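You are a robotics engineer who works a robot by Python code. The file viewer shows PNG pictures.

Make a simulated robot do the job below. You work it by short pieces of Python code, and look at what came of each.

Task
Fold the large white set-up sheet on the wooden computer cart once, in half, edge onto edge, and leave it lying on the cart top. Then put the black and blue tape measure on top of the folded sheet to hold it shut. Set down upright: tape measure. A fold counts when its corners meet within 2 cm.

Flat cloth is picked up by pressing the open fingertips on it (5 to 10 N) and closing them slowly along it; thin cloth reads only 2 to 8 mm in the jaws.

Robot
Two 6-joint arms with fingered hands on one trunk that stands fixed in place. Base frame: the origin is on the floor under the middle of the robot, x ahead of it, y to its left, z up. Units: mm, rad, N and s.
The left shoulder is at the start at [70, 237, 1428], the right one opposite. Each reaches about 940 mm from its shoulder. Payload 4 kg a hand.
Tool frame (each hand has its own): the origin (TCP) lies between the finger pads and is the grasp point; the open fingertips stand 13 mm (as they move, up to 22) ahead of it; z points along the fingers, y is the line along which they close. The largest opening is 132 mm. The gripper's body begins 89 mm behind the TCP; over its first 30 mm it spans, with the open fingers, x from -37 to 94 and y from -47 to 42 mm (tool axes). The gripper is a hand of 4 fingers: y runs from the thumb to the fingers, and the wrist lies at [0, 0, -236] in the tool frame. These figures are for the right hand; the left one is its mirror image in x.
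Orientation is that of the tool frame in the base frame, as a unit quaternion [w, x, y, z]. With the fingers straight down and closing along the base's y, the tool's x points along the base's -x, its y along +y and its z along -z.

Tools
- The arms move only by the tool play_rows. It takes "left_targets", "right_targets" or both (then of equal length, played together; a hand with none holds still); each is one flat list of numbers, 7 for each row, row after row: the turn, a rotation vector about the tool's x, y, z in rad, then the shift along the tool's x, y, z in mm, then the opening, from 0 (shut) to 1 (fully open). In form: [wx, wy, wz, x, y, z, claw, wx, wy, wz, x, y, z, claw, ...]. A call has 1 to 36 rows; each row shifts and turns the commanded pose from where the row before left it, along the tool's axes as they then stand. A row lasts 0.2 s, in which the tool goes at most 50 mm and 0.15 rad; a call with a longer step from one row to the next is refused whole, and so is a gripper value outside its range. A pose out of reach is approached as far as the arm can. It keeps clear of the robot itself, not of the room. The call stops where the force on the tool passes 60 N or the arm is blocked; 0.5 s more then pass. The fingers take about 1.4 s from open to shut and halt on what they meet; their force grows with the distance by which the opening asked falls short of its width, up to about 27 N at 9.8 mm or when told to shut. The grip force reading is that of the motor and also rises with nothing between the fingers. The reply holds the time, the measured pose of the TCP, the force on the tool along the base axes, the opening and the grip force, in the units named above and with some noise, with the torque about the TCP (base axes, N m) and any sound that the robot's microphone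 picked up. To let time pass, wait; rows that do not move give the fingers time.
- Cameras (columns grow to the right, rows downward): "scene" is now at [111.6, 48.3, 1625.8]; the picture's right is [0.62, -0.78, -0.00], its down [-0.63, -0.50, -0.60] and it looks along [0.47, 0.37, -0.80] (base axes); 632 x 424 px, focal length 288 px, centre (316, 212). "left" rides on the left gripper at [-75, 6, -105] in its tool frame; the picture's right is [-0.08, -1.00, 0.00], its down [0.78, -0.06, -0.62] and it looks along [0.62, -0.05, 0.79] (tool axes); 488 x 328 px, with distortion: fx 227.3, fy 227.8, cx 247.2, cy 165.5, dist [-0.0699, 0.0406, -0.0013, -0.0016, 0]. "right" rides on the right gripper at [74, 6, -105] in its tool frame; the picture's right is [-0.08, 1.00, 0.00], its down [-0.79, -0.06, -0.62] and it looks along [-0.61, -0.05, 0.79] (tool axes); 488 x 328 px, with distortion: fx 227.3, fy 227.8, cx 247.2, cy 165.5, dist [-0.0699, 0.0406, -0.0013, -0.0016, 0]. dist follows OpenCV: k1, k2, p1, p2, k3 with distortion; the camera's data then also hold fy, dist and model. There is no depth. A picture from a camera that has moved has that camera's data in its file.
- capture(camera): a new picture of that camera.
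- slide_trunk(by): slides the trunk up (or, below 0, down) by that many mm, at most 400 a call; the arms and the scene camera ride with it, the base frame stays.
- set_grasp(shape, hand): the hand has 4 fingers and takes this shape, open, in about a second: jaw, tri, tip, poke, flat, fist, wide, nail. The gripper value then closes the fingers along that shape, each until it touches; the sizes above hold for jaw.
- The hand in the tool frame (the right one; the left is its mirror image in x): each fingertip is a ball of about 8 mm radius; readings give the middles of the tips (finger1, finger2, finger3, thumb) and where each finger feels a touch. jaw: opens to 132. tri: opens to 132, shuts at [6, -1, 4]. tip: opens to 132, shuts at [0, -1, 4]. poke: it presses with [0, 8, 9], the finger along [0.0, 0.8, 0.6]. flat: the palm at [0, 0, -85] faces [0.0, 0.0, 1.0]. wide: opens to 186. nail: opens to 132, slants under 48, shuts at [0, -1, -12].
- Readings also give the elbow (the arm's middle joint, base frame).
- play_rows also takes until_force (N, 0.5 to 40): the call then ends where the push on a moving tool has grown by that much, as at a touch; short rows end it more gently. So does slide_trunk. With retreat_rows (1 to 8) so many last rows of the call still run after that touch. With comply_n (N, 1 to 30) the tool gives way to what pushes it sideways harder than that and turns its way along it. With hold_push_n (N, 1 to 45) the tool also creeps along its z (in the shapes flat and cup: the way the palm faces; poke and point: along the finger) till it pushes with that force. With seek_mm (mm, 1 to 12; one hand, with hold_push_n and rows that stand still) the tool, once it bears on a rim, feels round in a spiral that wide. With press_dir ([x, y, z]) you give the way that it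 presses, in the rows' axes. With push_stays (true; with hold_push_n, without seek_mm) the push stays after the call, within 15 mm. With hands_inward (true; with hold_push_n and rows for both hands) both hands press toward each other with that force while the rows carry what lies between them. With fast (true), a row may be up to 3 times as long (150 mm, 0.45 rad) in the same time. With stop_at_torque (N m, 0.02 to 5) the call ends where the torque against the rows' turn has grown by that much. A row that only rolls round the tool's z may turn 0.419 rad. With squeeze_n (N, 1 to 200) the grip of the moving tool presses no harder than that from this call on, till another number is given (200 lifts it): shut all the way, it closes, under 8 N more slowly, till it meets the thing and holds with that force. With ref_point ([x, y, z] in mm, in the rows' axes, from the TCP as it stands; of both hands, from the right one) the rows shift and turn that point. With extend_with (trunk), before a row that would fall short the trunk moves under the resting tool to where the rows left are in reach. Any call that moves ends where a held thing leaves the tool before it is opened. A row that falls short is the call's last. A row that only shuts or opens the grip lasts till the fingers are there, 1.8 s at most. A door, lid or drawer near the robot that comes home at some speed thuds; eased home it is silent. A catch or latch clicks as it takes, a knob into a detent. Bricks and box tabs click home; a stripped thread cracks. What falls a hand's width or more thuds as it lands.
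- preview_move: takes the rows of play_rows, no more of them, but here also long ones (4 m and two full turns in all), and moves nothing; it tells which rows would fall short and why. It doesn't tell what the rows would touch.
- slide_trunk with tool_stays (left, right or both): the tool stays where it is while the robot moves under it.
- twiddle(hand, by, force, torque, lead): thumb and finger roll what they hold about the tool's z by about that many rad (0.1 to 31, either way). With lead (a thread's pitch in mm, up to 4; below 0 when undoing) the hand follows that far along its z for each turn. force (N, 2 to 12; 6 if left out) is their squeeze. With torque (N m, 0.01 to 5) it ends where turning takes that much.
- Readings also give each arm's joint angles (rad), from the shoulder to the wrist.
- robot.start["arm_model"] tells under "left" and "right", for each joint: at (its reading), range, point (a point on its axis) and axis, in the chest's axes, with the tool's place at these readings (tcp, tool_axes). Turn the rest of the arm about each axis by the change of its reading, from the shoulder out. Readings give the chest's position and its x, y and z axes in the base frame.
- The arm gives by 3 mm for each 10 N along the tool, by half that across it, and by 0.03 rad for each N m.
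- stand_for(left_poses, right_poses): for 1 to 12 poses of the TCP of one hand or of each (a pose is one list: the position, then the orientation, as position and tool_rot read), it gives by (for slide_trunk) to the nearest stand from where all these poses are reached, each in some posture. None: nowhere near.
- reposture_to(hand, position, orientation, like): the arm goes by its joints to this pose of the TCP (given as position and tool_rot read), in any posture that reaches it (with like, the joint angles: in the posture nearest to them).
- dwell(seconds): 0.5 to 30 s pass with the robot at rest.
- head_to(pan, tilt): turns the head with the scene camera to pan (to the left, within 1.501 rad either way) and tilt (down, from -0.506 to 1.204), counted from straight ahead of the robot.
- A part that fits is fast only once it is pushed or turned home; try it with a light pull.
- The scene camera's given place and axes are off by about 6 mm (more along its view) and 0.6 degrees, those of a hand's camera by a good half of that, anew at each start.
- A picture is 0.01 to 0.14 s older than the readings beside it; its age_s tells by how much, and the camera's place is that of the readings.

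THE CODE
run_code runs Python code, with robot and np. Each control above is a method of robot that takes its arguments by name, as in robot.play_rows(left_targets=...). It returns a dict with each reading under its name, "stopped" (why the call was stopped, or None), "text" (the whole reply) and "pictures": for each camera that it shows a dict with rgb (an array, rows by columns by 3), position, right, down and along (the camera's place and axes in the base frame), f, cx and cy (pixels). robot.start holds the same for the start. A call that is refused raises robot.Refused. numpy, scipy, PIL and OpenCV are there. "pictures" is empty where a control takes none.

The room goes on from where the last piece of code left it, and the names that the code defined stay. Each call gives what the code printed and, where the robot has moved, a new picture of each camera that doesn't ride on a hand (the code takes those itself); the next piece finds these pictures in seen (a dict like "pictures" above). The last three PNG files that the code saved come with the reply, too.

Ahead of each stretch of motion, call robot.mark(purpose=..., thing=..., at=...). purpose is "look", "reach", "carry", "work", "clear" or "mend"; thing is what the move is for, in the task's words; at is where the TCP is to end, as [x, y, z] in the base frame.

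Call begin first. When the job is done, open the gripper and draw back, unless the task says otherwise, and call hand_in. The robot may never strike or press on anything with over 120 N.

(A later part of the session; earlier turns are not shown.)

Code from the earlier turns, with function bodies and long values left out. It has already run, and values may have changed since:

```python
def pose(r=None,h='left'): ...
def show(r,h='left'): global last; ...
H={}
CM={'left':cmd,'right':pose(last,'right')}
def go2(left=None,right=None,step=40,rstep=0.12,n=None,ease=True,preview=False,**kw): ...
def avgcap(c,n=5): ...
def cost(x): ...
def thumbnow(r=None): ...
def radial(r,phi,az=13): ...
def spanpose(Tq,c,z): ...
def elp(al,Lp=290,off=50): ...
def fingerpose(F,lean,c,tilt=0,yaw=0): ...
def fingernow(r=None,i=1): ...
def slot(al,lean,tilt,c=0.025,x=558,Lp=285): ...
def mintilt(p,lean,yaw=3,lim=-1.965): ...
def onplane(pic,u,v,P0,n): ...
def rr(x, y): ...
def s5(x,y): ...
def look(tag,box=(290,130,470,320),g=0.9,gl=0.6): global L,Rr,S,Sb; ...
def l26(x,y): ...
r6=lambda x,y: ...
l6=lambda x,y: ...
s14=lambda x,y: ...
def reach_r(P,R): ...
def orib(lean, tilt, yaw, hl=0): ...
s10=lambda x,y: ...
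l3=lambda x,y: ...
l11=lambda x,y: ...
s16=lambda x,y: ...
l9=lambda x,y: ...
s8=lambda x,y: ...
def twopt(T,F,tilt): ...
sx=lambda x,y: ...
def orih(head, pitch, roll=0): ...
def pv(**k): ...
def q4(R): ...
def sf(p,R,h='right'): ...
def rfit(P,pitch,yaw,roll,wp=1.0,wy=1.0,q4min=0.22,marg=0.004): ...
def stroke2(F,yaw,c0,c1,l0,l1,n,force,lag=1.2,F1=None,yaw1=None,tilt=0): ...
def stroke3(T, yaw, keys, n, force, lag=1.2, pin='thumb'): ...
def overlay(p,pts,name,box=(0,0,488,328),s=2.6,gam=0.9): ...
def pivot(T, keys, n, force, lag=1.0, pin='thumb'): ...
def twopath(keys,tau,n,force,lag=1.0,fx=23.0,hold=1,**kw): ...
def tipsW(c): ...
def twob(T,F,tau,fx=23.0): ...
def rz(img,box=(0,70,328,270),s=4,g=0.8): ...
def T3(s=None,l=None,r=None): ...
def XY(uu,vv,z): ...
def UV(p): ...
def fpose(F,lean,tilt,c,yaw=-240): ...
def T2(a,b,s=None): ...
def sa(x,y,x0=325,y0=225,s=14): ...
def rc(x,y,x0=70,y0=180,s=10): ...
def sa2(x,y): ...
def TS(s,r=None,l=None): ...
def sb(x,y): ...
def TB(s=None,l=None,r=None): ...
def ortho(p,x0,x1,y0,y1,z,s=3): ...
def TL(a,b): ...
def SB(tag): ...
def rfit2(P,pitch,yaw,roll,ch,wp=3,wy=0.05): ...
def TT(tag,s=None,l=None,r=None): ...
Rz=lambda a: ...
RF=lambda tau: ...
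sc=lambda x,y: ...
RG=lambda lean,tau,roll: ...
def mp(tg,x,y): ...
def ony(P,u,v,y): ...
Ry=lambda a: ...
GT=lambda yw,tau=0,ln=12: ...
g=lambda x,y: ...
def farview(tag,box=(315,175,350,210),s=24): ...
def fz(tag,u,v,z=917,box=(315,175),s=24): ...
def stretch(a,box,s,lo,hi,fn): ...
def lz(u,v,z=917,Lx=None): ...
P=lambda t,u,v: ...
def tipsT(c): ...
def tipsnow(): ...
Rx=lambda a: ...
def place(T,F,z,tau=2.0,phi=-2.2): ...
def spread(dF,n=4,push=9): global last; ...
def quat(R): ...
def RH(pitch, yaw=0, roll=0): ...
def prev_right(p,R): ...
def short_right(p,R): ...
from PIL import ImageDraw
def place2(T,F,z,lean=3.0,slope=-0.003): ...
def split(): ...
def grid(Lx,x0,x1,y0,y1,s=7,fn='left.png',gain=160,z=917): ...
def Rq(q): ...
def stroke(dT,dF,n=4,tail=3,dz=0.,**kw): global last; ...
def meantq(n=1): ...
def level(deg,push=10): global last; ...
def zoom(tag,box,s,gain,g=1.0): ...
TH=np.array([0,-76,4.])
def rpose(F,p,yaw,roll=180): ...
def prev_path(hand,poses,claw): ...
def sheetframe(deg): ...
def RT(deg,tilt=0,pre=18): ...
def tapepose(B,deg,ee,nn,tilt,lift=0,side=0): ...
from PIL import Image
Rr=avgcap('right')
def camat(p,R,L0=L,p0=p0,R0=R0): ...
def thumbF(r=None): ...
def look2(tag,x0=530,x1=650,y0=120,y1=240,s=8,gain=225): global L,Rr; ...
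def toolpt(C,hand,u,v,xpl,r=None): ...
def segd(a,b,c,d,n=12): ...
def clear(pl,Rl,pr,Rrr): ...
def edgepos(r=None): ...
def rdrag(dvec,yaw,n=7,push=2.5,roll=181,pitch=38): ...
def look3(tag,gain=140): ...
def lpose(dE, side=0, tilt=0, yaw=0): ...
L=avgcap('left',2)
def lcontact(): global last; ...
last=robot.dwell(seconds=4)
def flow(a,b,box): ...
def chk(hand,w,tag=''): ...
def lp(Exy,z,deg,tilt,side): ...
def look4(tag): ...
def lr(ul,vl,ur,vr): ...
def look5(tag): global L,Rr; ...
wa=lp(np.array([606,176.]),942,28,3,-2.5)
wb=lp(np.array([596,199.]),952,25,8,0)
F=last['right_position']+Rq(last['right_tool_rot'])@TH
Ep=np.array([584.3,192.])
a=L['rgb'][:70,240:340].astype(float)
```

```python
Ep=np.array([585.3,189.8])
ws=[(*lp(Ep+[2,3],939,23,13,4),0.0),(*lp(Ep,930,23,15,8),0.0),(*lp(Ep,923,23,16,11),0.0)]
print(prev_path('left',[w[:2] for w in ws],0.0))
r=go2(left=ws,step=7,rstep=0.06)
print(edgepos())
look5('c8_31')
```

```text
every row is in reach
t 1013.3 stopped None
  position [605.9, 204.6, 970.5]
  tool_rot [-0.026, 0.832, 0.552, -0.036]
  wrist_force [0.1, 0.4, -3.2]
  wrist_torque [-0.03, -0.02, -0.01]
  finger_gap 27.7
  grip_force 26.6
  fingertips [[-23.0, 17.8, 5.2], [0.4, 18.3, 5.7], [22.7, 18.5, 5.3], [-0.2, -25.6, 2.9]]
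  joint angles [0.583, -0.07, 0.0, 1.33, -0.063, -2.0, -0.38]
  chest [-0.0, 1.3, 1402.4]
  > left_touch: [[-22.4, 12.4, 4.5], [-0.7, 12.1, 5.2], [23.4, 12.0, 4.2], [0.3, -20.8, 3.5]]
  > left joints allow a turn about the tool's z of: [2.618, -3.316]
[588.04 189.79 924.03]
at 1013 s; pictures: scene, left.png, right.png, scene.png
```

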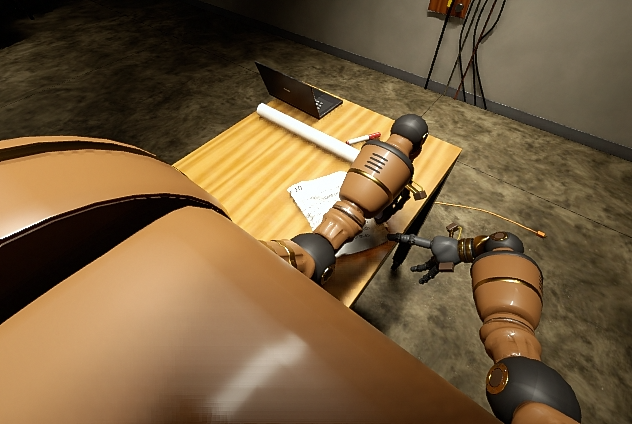

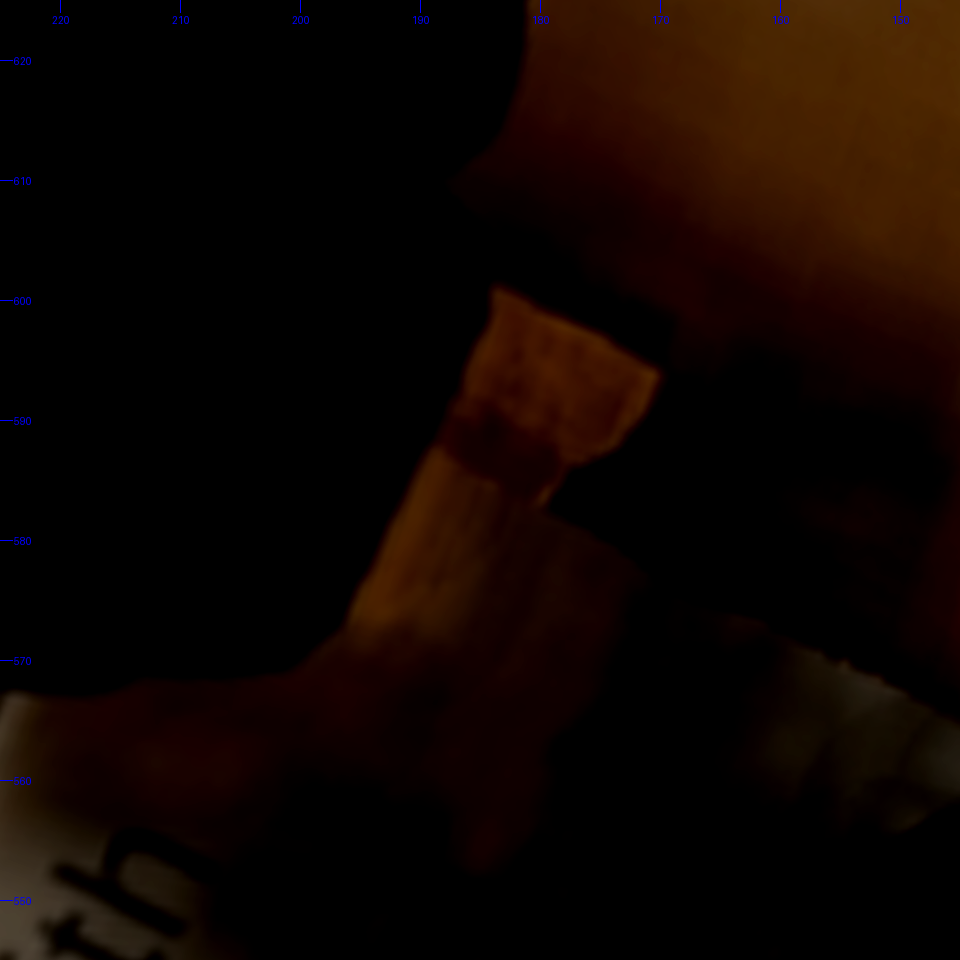

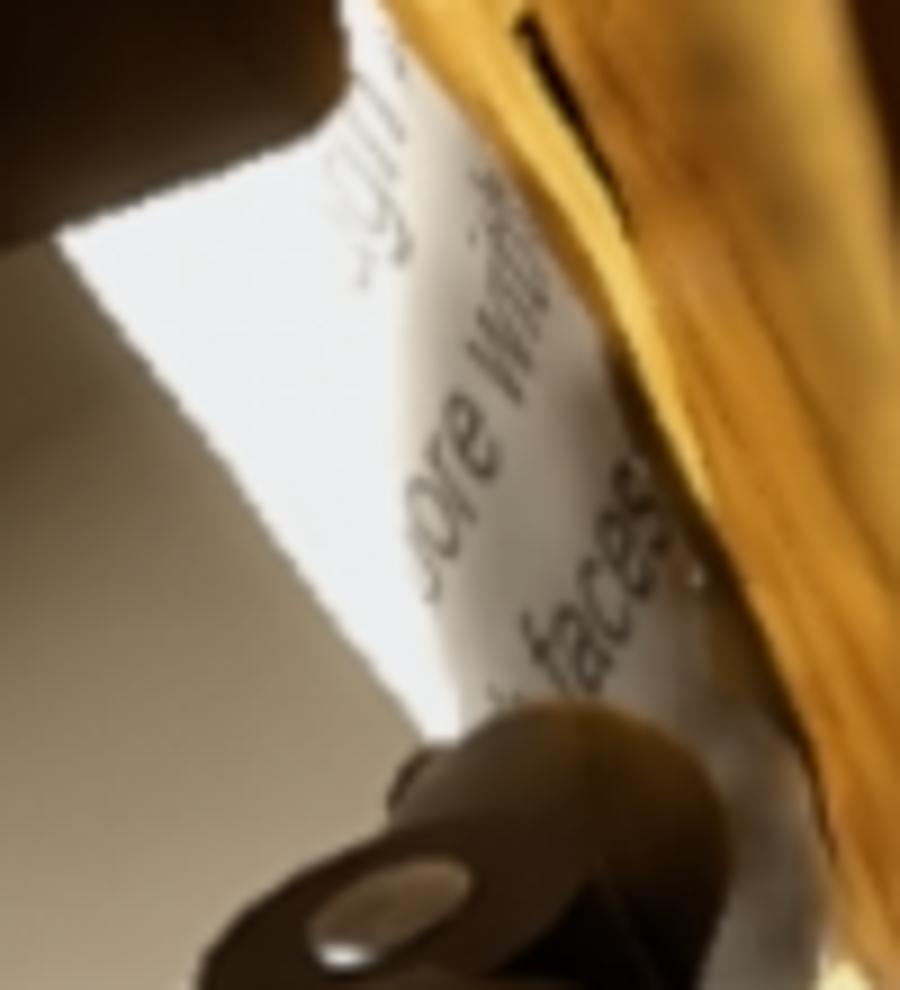

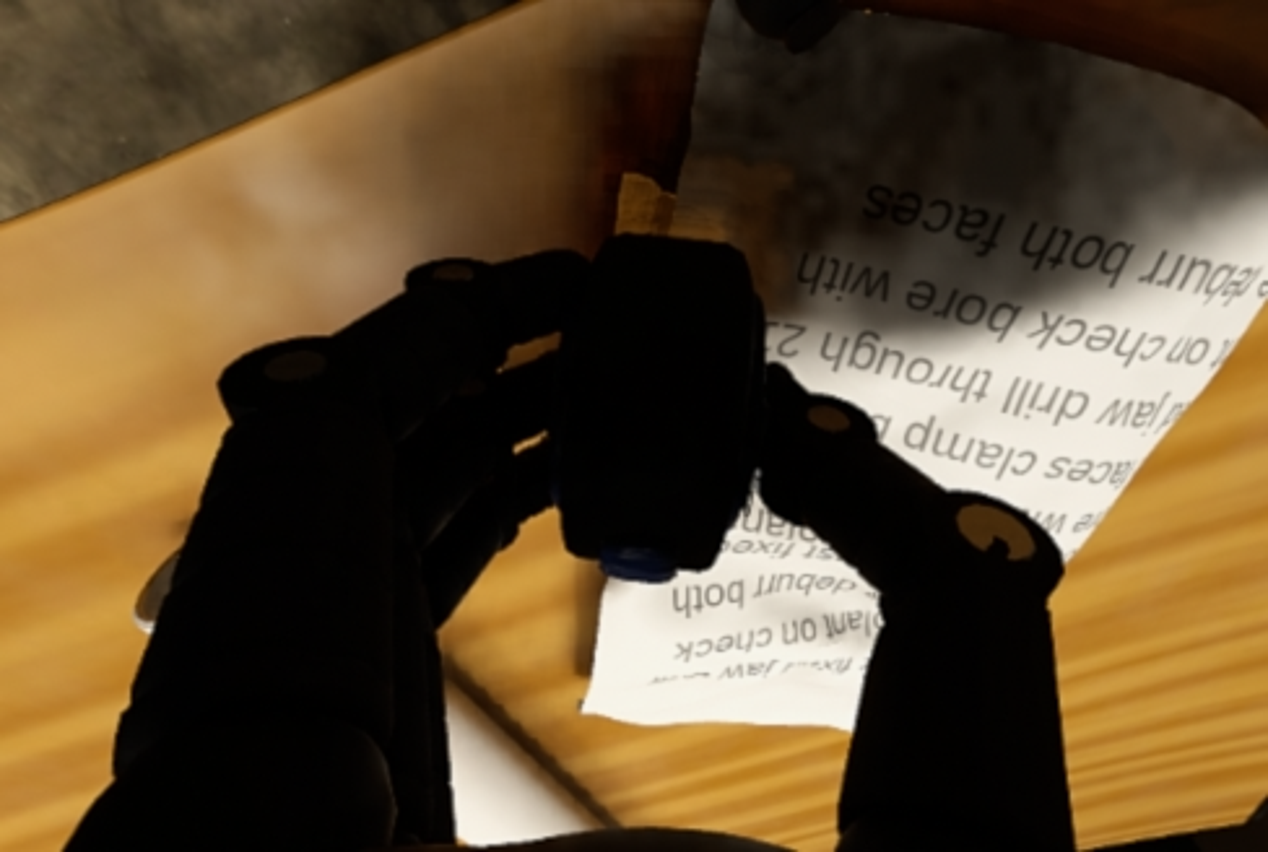

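```python
e_,n_=sheetframe(24)
Ep2=Ep+4.2*n_[:2]
r=go2(left=[(*lp(Ep2,920,23,16,11.3),0.0)],n=3)
print(edgepos())
r=go2(left=[(*lp(Ep2,908,23,16,12.3),0.0)],n=12,ease=False,until_force=3.5)
print(edgepos())
r=go2(left=[(*lpose([0,0,-2.3]),0.0)],n=2)
print(edgepos())
def look6(tag,gam=0.55):
    global L,Rr
    L=avgcap('left',8);Rr=avgcap('right');H[tag+'l']=L;H[tag+'r']=Rr
    o=ortho(L,545,625,140,220,917,12).astype(float)
    im=Image.fromarray(np.clip(255*(o/np.percentile(o,99.5))**gam,0,255).astype(np.uint8));dr=ImageDraw.Draw(im)
    for x in range(550,626,10): dr.line([(0,(625-x)*12),(12,(625-x)*12)],fill=(0,255,255));dr.text((14,(625-x)*12-5),str(x),fill=(0,255,255))
    for y in range(150,221,10): dr.line([((220-y)*12,0),((220-y)*12,12)],fill=(0,255,255));dr.text(((220-y)*12-8,14),str(y),fill=(0,255,255))
    im.save('left.png')
    Image.fromarray(Rr['rgb'][30:190,20:180]).resize((960,960),Image.BICUBIC).save('right.png')
    Image.fromarray(np.clip(255*(L['rgb']/255.)**0.65,0,255).astype(np.uint8)).resize((int(488*2.6),int(328*2.6)),Image.BICUBIC).save('scene.png')
look6('c8_32')
```

```text
t 1014.2 stopped None
  position [601.8, 205.4, 967.5]
  tool_rot [-0.031, 0.832, 0.552, -0.038]
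  wrist_force [0.3, -0.4, -1.9]
  wrist_torque [-0.03, -0.01, -0.01]
  finger_gap 27.7
  grip_force 26.5
  fingertips [[-23.0, 17.8, 5.2], [0.4, 18.3, 5.7], [22.7, 18.5, 5.3], [-0.2, -25.6, 2.9]]
  joint angles [0.576, -0.07, 0.0, 1.33, -0.07, -2.002, -0.384]
  chest [-0.0, 1.0, 1402.4]
  > left_touch: [[-23.3, 11.4, 5.9], [-0.4, 12.2, 5.2], [22.9, 12.5, 3.4], [-0.1, -20.0, 3.2]]
  > left joints allow a turn about the tool's z of: [2.618, -3.316]
[583.53 190.88 921.1 ]
t 1016.3 stopped stopped in row 8 (left hand): the force on the tool changed by as much as was asked; the commanded pose now lies on the row's line, as far along as the tool got
  position [602.5, 206.5, 962.4]
  tool_rot [-0.033, 0.832, 0.553, -0.043]
  wrist_force [0.1, 0.9, -0.8]
  wrist_torque [-0.04, -0.02, -0.01]
  finger_gap 27.7
  grip_force 27.2
  fingertips [[-23.0, 17.8, 5.2], [0.4, 18.3, 5.7], [22.7, 18.5, 5.3], [-0.2, -25.6, 2.9]]
  joint angles [0.583, -0.066, 0.0, 1.3, -0.065, -1.995, -0.382]
  chest [-0.4, 1.2, 1402.4]
  > left_touch: [[-22.7, 12.5, 5.5], [-0.4, 11.5, 5.6], [23.2, 11.8, 3.6], [0.2, -19.4, 3.5]]
  > left joints allow a turn about the tool's z of: [2.618, -3.316]
  > stopped in row 8 (left hand): the force on the tool changed by as much as was asked; the commanded pose now lies on the row's line, as far along as the tool got
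[583.77 191.85 916.22]
t 1016.8 stopped None
  position [602.4, 206.3, 962.2]
  tool_rot [-0.032, 0.832, 0.553, -0.043]
  wrist_force [0.0, 0.8, 2.4]
  wrist_torque [-0.1, 0.05, -0.05]
  finger_gap 27.7
  grip_force 27.0
  fingertips [[-23.0, 17.8, 5.2], [0.4, 18.3, 5.7], [22.7, 18.5, 5.3], [-0.2, -25.6, 2.9]]
  joint angles [0.583, -0.068, 0.0, 1.302, -0.066, -1.993, -0.382]
  chest [-0.6, 1.2, 1402.5]
  > left_touch: [[-22.0, 12.0, 4.2], [-0.3, 12.4, 4.7], [23.1, 12.2, 4.6], [0.1, -19.9, 2.5]]
  > left joints allow a turn about the tool's z of: [2.618, -3.316]
[583.72 191.57 916.03]
at 1017 s; pictures: scene, left.png, right.png, scene.png
```

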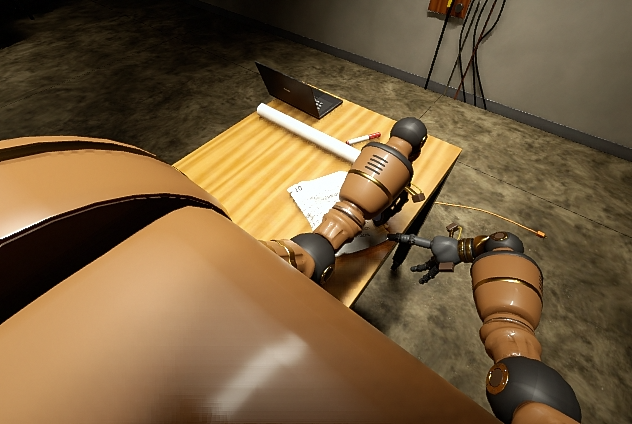

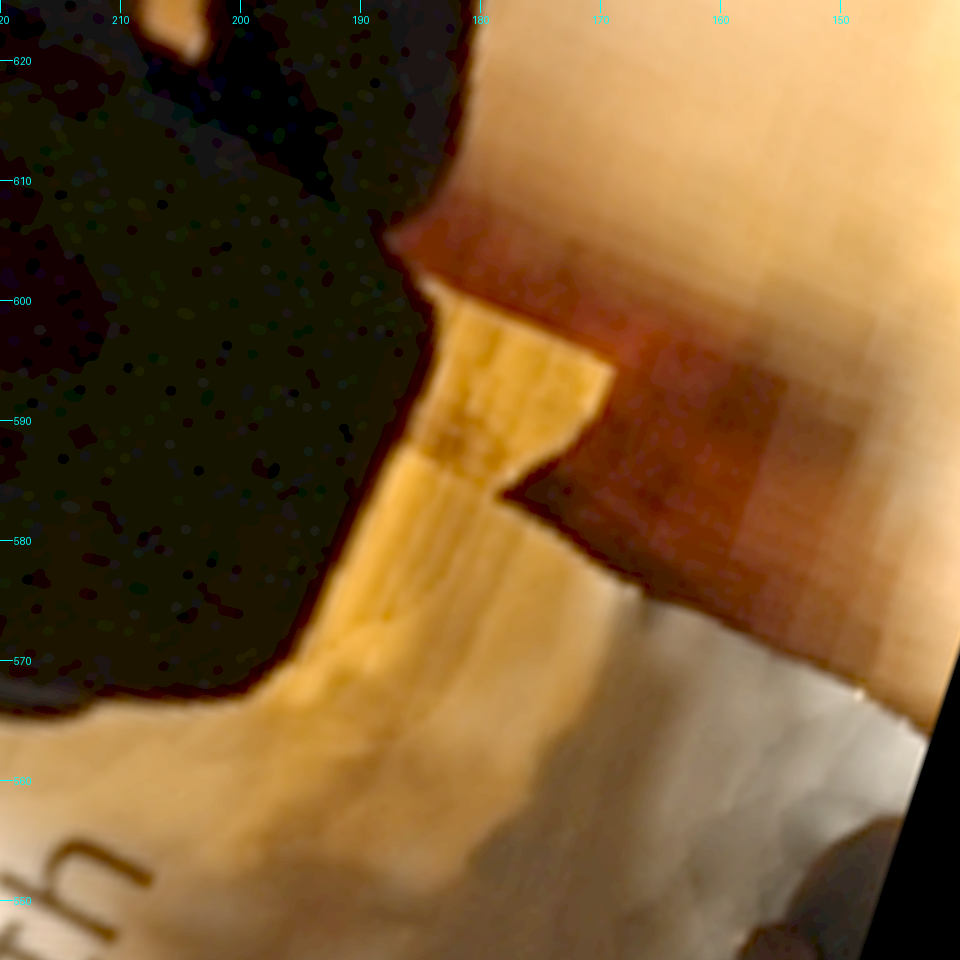

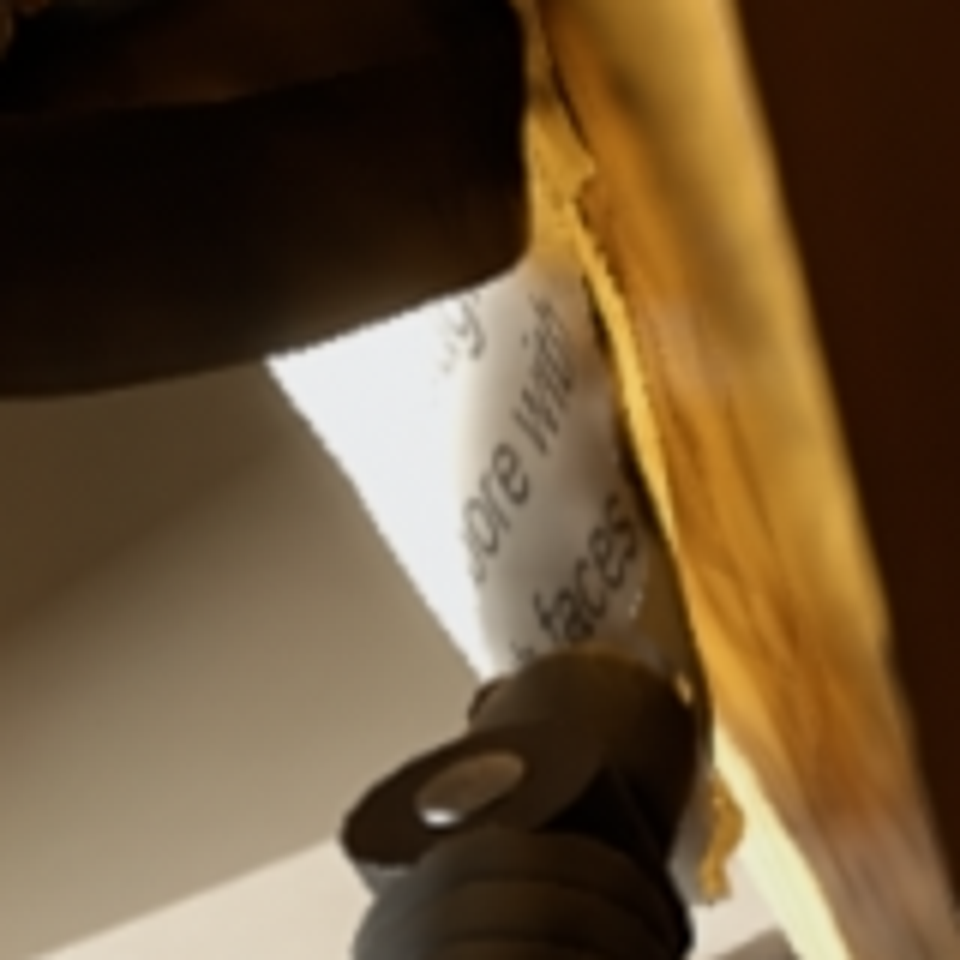

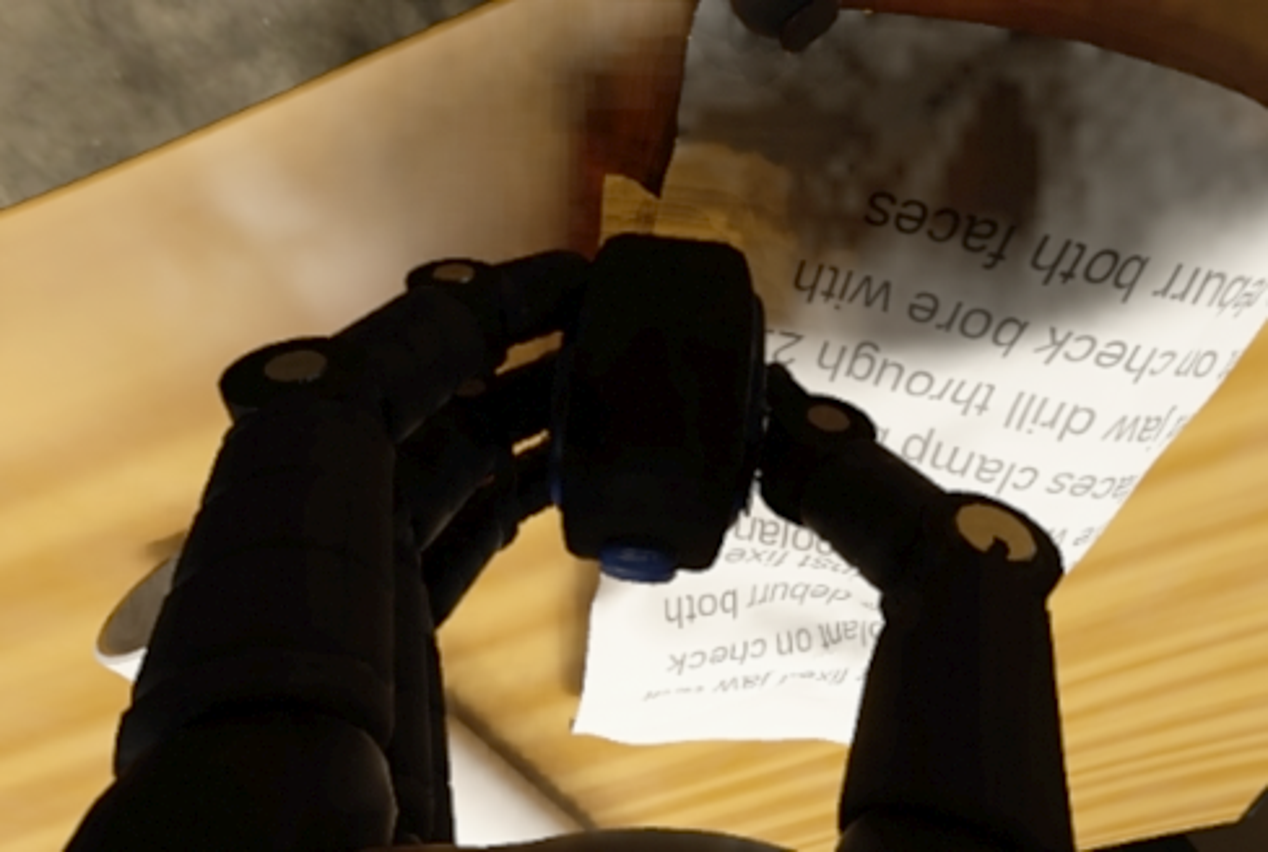

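```python
for u,v in [(697,3),(850,10),(930,17),(1030,32)]: print(lz(u,v,917).round(1),lz(u,v,924).round(1))
print(L['position'])
robot.mark(purpose='work',thing='set-up sheet, upper corner pushed onto the lower corner',at=[float(v) for v in rpose((572,179,924),38,-12,181)[0]])
r=go2(right=[(*rpose((552.5,152,932),38,-17,181),1.0)],n=3)
r=go2(right=[(*rpose((552.5,152.5,918),38,-16.7,181),1.0)],n=14,ease=False,until_force=1.8)
print(thumbF())
look6('c8_33')
```

```text
[564. 143. 917.] [565.2 142.6 924. ]
[532.3 154.6 917. ] [534.9 153.6 924. ]
[514.8 161.6 917. ] [518.3 160.3 924. ]
[492.  172.1 917. ] [496.6 170.3 924. ]
[ 589.6  134.4 1066.3]
t 1018.0 stopped None
  position [564.9, 102.2, 875.9]
  tool_rot [-0.434, 0.889, 0.125, -0.072]
  wrist_force [-0.3, 0.3, 0.1]
  wrist_torque [0.05, 0.01, 0.02]
  finger_gap 131.1
  grip_force 0.1
  fingertips [[23.2, 103.5, -12.4], [0.4, 74.2, 5.5], [-23.0, 102.9, -11.8], [-0.1, -74.8, 4.7]]
  joint angles [0.679, -0.246, 0.0, 0.567, 0.714, -1.454, 1.302]
  chest [-0.8, 1.3, 1402.4]
  > left_touch: [[-22.9, 11.8, 4.7], [0.1, 11.9, 5.2], [23.6, 11.9, 4.6], [-0.4, -19.7, 2.3]]
  > right joints allow a turn about the tool's z of: [1.571, -4.189]
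t 1021.0 stopped stopped in row 13 (right hand): the force on the tool changed by as much as was asked; the commanded pose now lies on the row's line, as far along as the tool got
  position [565.1, 104.0, 865.3]
  tool_rot [-0.435, 0.889, 0.126, -0.072]
  wrist_force [-0.1, 0.2, 1.5]
  wrist_torque [0.05, 0.03, -0.02]
  finger_gap 131.4
  grip_force 0.1
  fingertips [[23.2, 103.5, -12.4], [0.4, 74.2, 5.5], [-23.0, 102.9, -11.8], [0.4, -77.1, 3.0]]
  joint angles [0.716, -0.241, 0.0, 0.469, 0.731, -1.408, 1.258]
  chest [-0.7, 1.1, 1402.4]
  > left_touch: [[-23.1, 12.2, 4.5], [0.1, 12.4, 5.0], [23.4, 12.3, 3.9], [0.3, -20.2, 3.1]]
  > right_touch: [-, -, -, [0.4, -68.4, 9.2]]
  > right joints allow a turn about the tool's z of: [1.745, -4.189]
  > stopped in row 13 (right hand): the force on the tool changed by as much as was asked; the commanded pose now lies on the row's line, as far along as the tool got
[552.34 151.87 924.45]
at 1021 s; pictures: scene, left.png, right.png, scene.png
```

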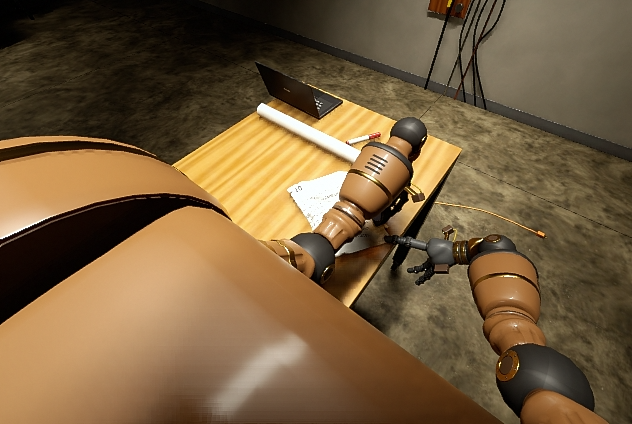

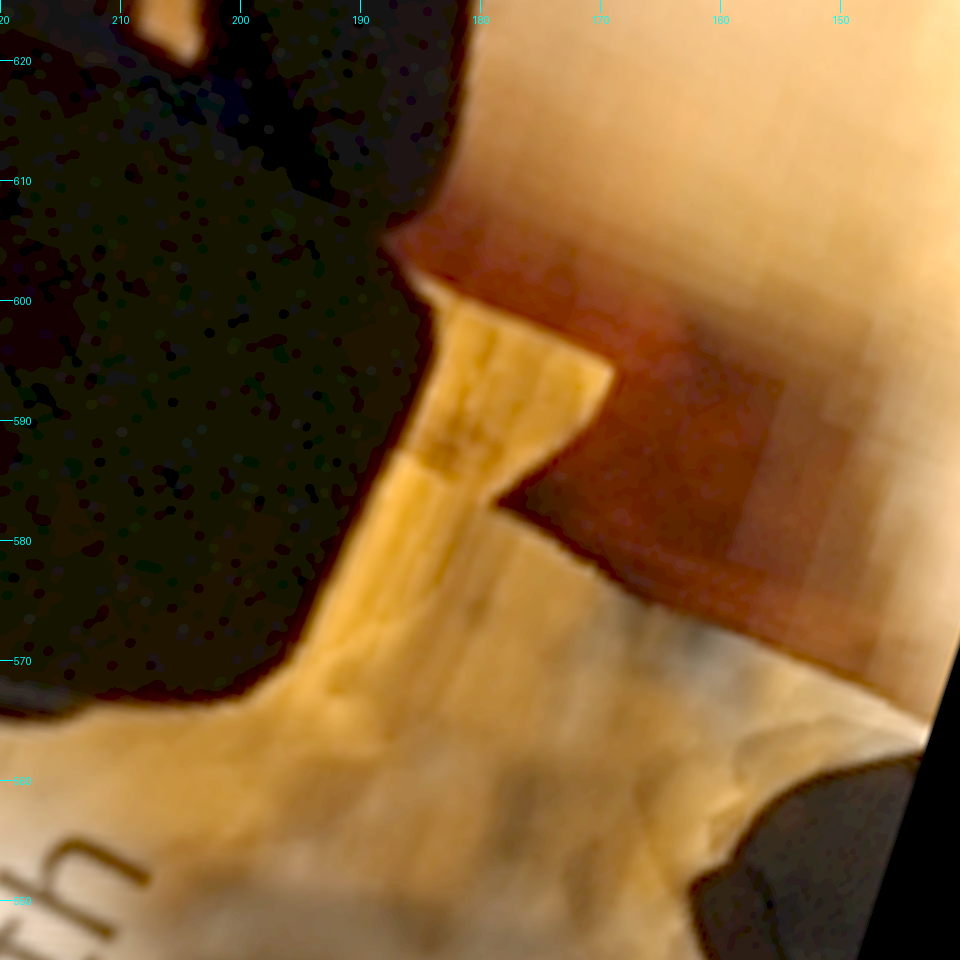

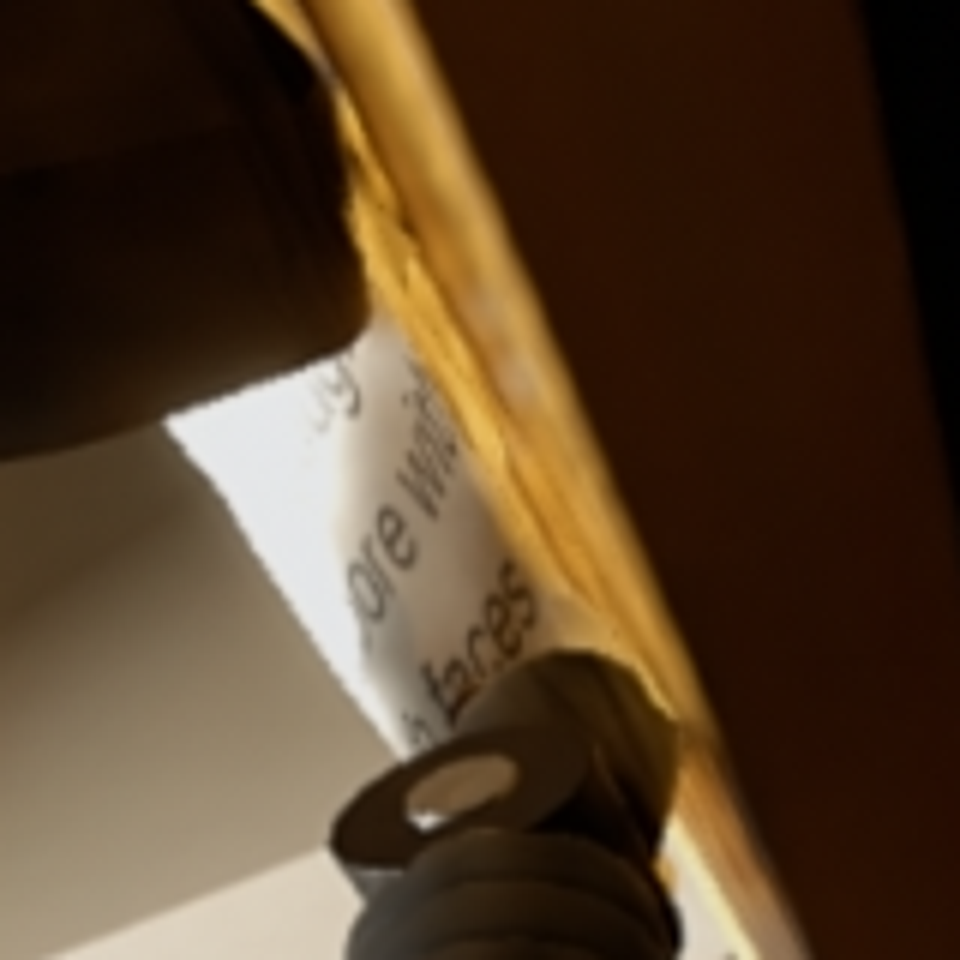

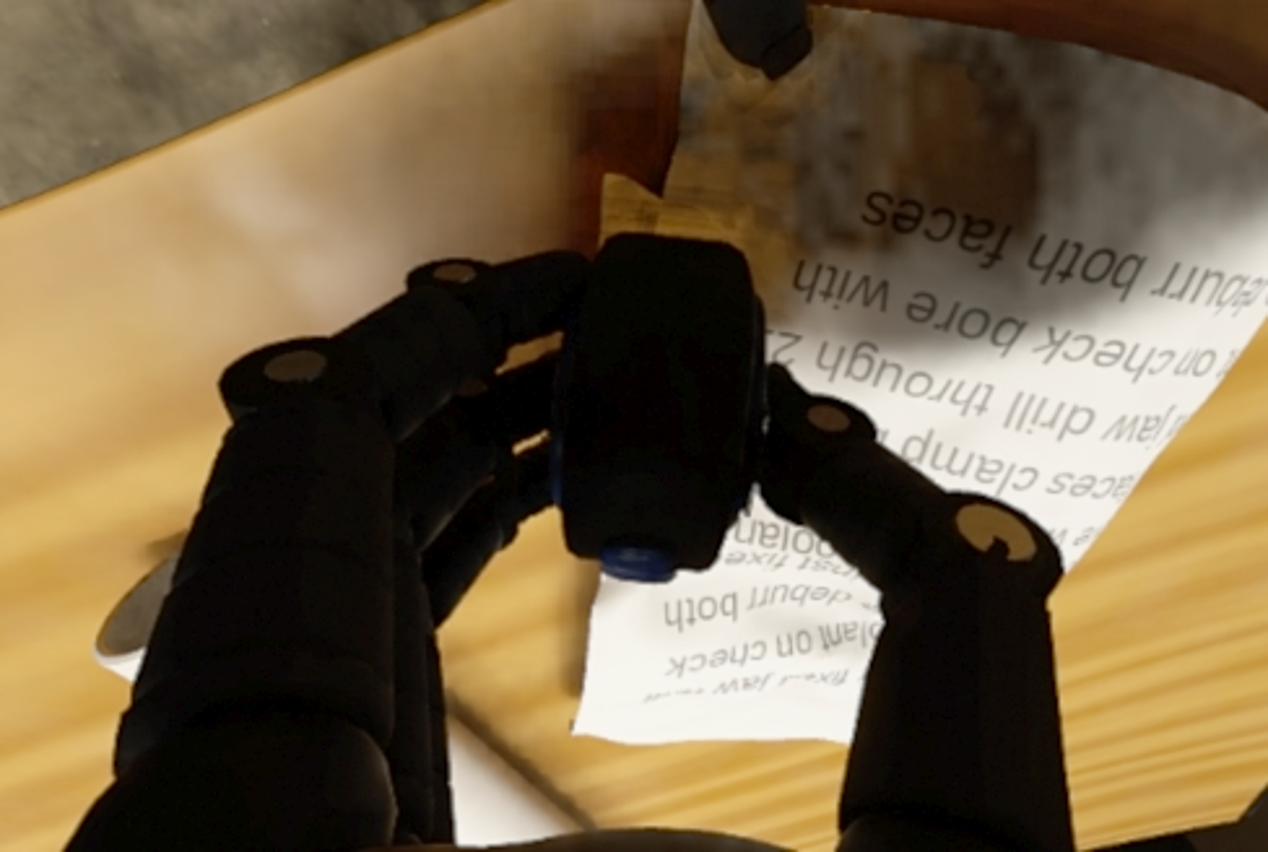

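```python
r=rdrag(np.array([6.8,10.2,0]),-15,n=7)
look6('c8_34')
```

```text
t 1022.8 stopped None
  position [570.7, 111.7, 866.6]
  tool_rot [-0.433, 0.893, 0.108, -0.06]
  wrist_force [-0.3, -0.6, 2.8]
  wrist_torque [0.22, -0.01, 0.04]
  finger_gap 131.4
  grip_force 0.1
  fingertips [[23.2, 103.5, -12.4], [0.4, 74.2, 5.5], [-23.0, 102.9, -11.8], [-0.5, -76.0, 3.5]]
  joint angles [0.703, -0.253, 0.0, 0.496, 0.726, -1.374, 1.297]
  chest [-0.8, 0.9, 1402.4]
  > left_touch: [[-23.0, 11.7, 4.3], [-0.5, 13.2, 4.4], [21.9, 11.7, 4.6], [-0.1, -20.4, 2.1]]
  > right_touch: [-, -, -, [-0.3, -69.1, 9.1]]
  > right joints allow a turn about the tool's z of: [1.571, -4.189]
F [558.8 160.  924.2] left force [-1.3, -0.1, -1.4]
at 1023 s; pictures: scene, left.png, right.png, scene.png
```

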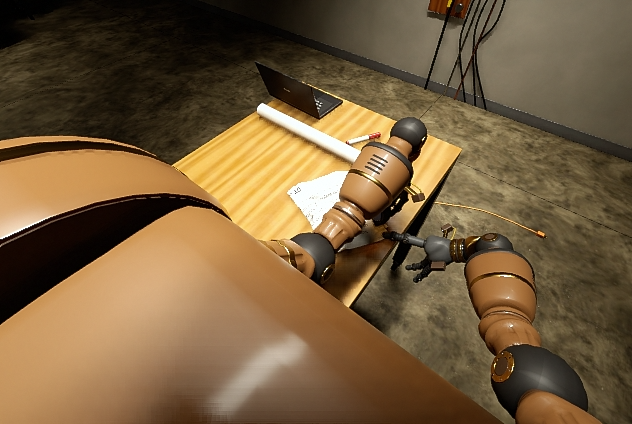

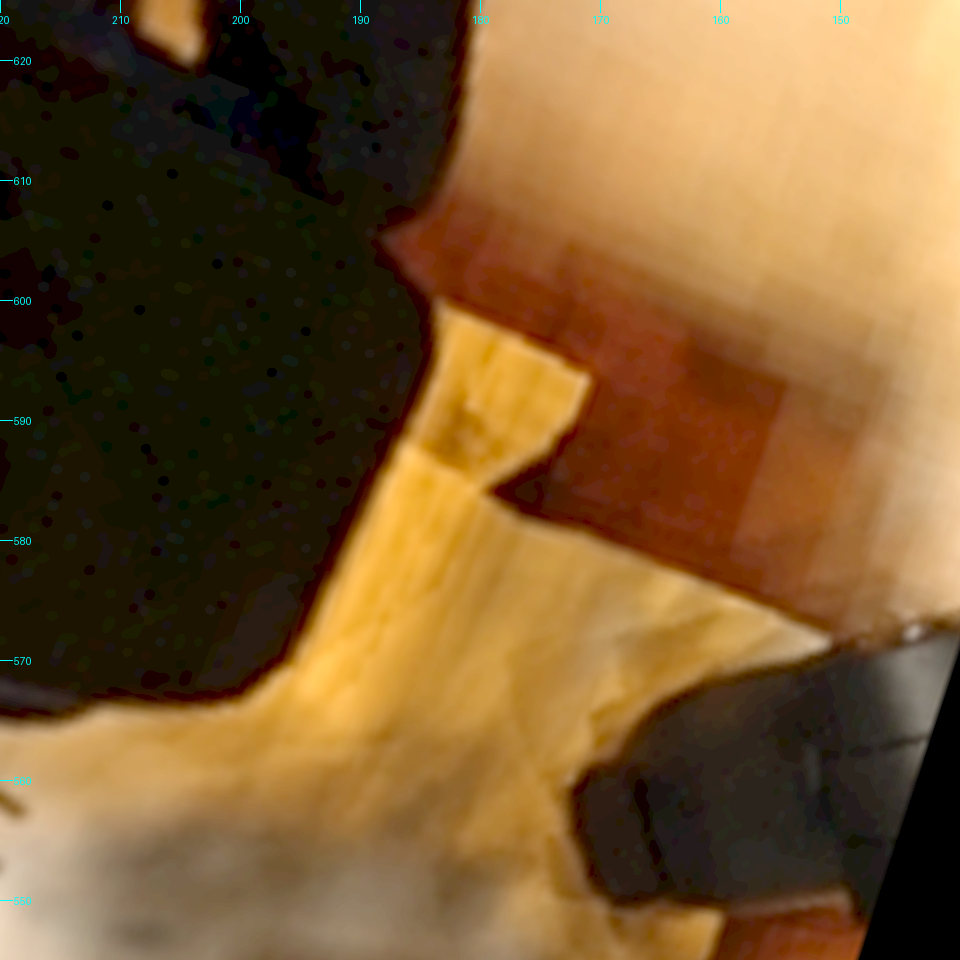

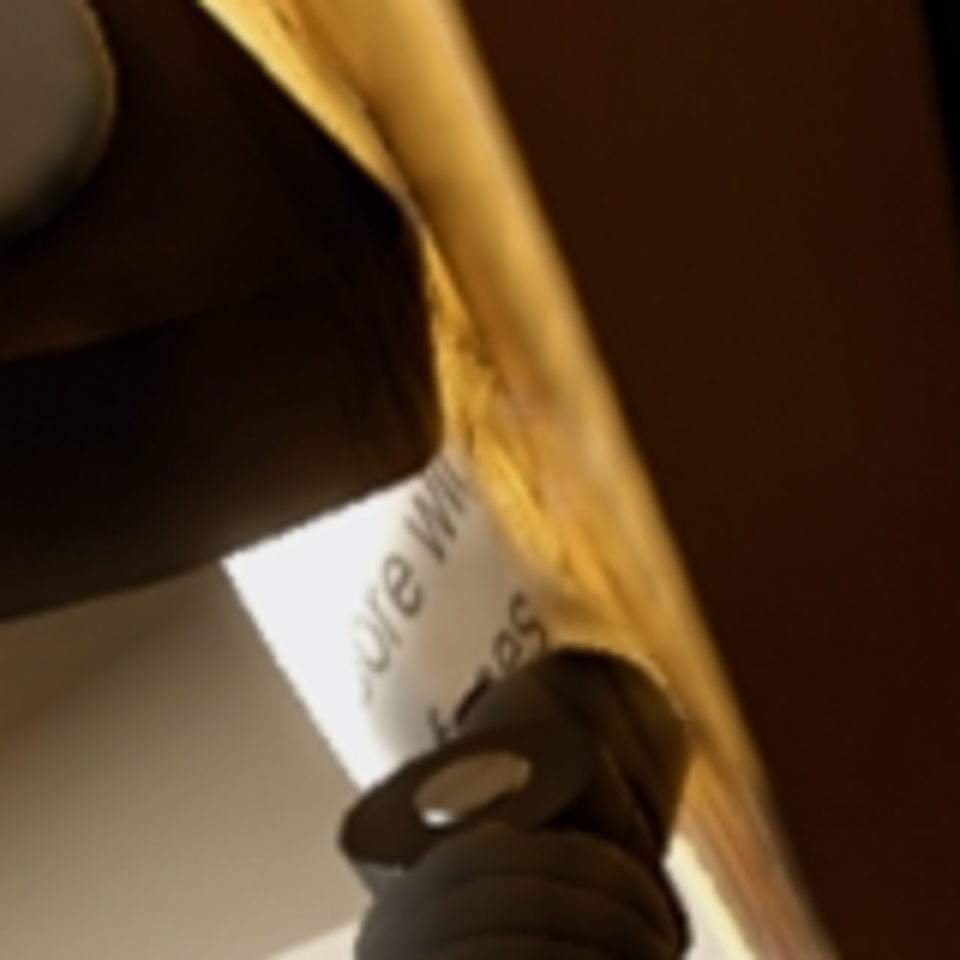

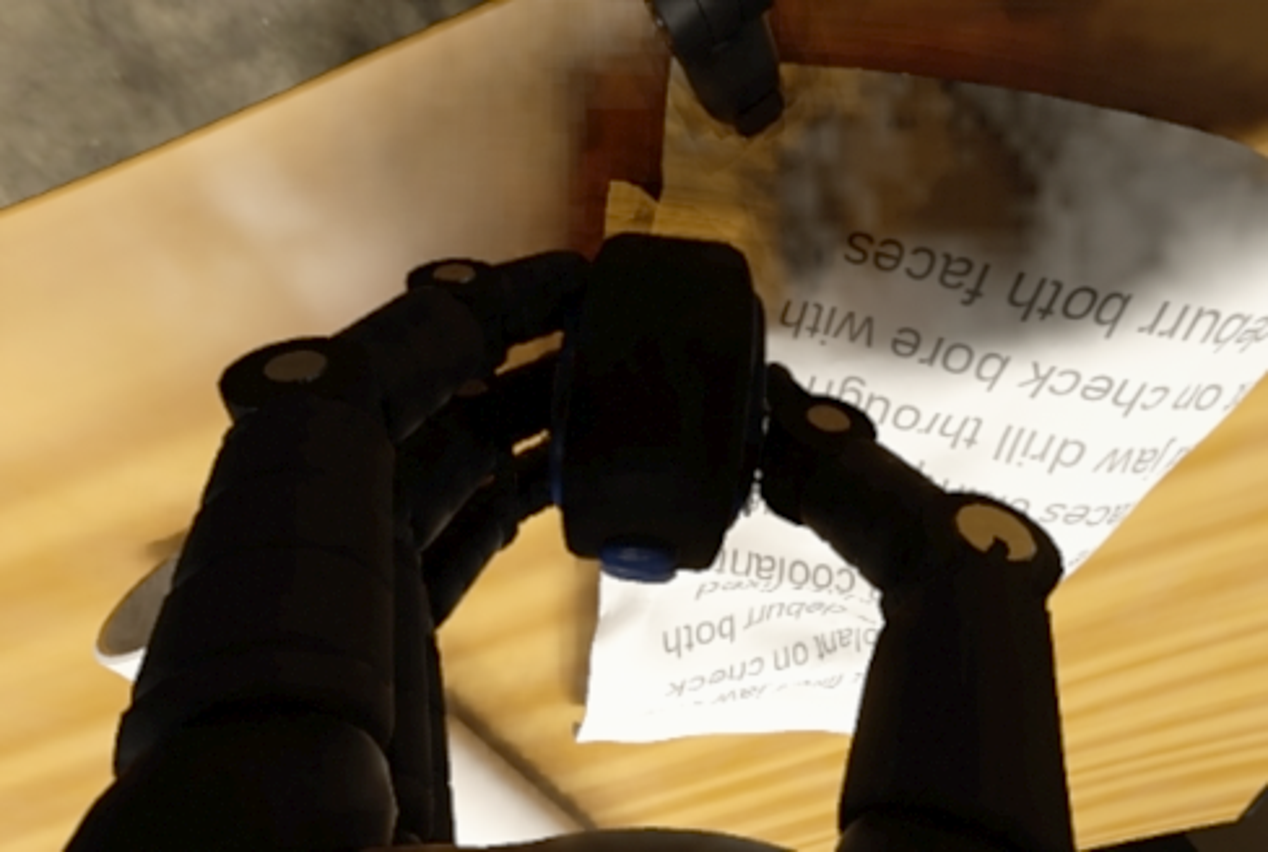

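```python
def lhold(nw=3.0,n=4):
    dn=[float(v) for v in pose(last,'left')[1].T@np.array([0,0,-1.])]
    r=robot.play_rows(left_targets=[0,0,0,0,0,0,0.0]*n,hold_push_n=nw,press_dir=dn,push_stays=True)
    show(r,'left');CM['left']=pose(r,'left');return r
r=lhold(3.0)
r=rdrag(np.array([6.8,10.0,0]),-13.3,n=7)
look6('c8_35')
```

```text
t 1023.7 stopped None
  position [602.5, 206.3, 962.3]
  tool_rot [-0.032, 0.832, 0.553, -0.043]
  wrist_force [-0.6, 0.2, 0.0]
  wrist_torque [-0.04, 0.03, -0.03]
  finger_gap 27.7
  grip_force 27.1
  fingertips [[-23.0, 17.6, 4.5], [0.4, 18.3, 5.7], [22.7, 18.5, 5.3], [-0.2, -25.6, 2.9]]
  joint angles [0.585, -0.068, 0.0, 1.299, -0.066, -1.991, -0.382]
  chest [-0.5, -1.3, 1402.4]
  > left_touch: [[-23.5, 12.0, 4.0], [-0.3, 12.3, 5.0], [23.1, 12.4, 3.7], [0.1, -19.6, 2.9]]
  > right_touch: [-, -, -, [0.0, -69.1, 9.3]]
  > left joints allow a turn about the tool's z of: [2.618, -3.316]
t 1025.6 stopped None
  position [575.3, 121.9, 868.5]
  tool_rot [-0.435, 0.893, 0.098, -0.055]
  wrist_force [-1.1, -0.7, 1.4]
  wrist_torque [0.13, 0.02, 0.06]
  finger_gap 130.1
  grip_force 0.0
  fingertips [[23.2, 103.5, -12.4], [0.4, 74.2, 5.5], [-23.0, 102.9, -11.8], [-0.8, -74.3, 2.2]]
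  joint angles [0.726, -0.265, 0.0, 0.449, 0.735, -1.33, 1.302]
  chest [-0.4, -1.2, 1402.4]
  > left_touch: [[-23.8, 11.8, 3.7], [0.7, 12.4, 4.5], [22.9, 12.3, 4.0], [0.1, -19.9, 3.1]]
  > right_touch: [-, -, -, [-0.3, -66.6, 8.6]]
  > right joints allow a turn about the tool's z of: [1.571, -4.189]
F [564.7 168.1 925.7] left force [0.1, -0.3, 0.0]
at 1026 s; pictures: scene, left.png, right.png, scene.png
```

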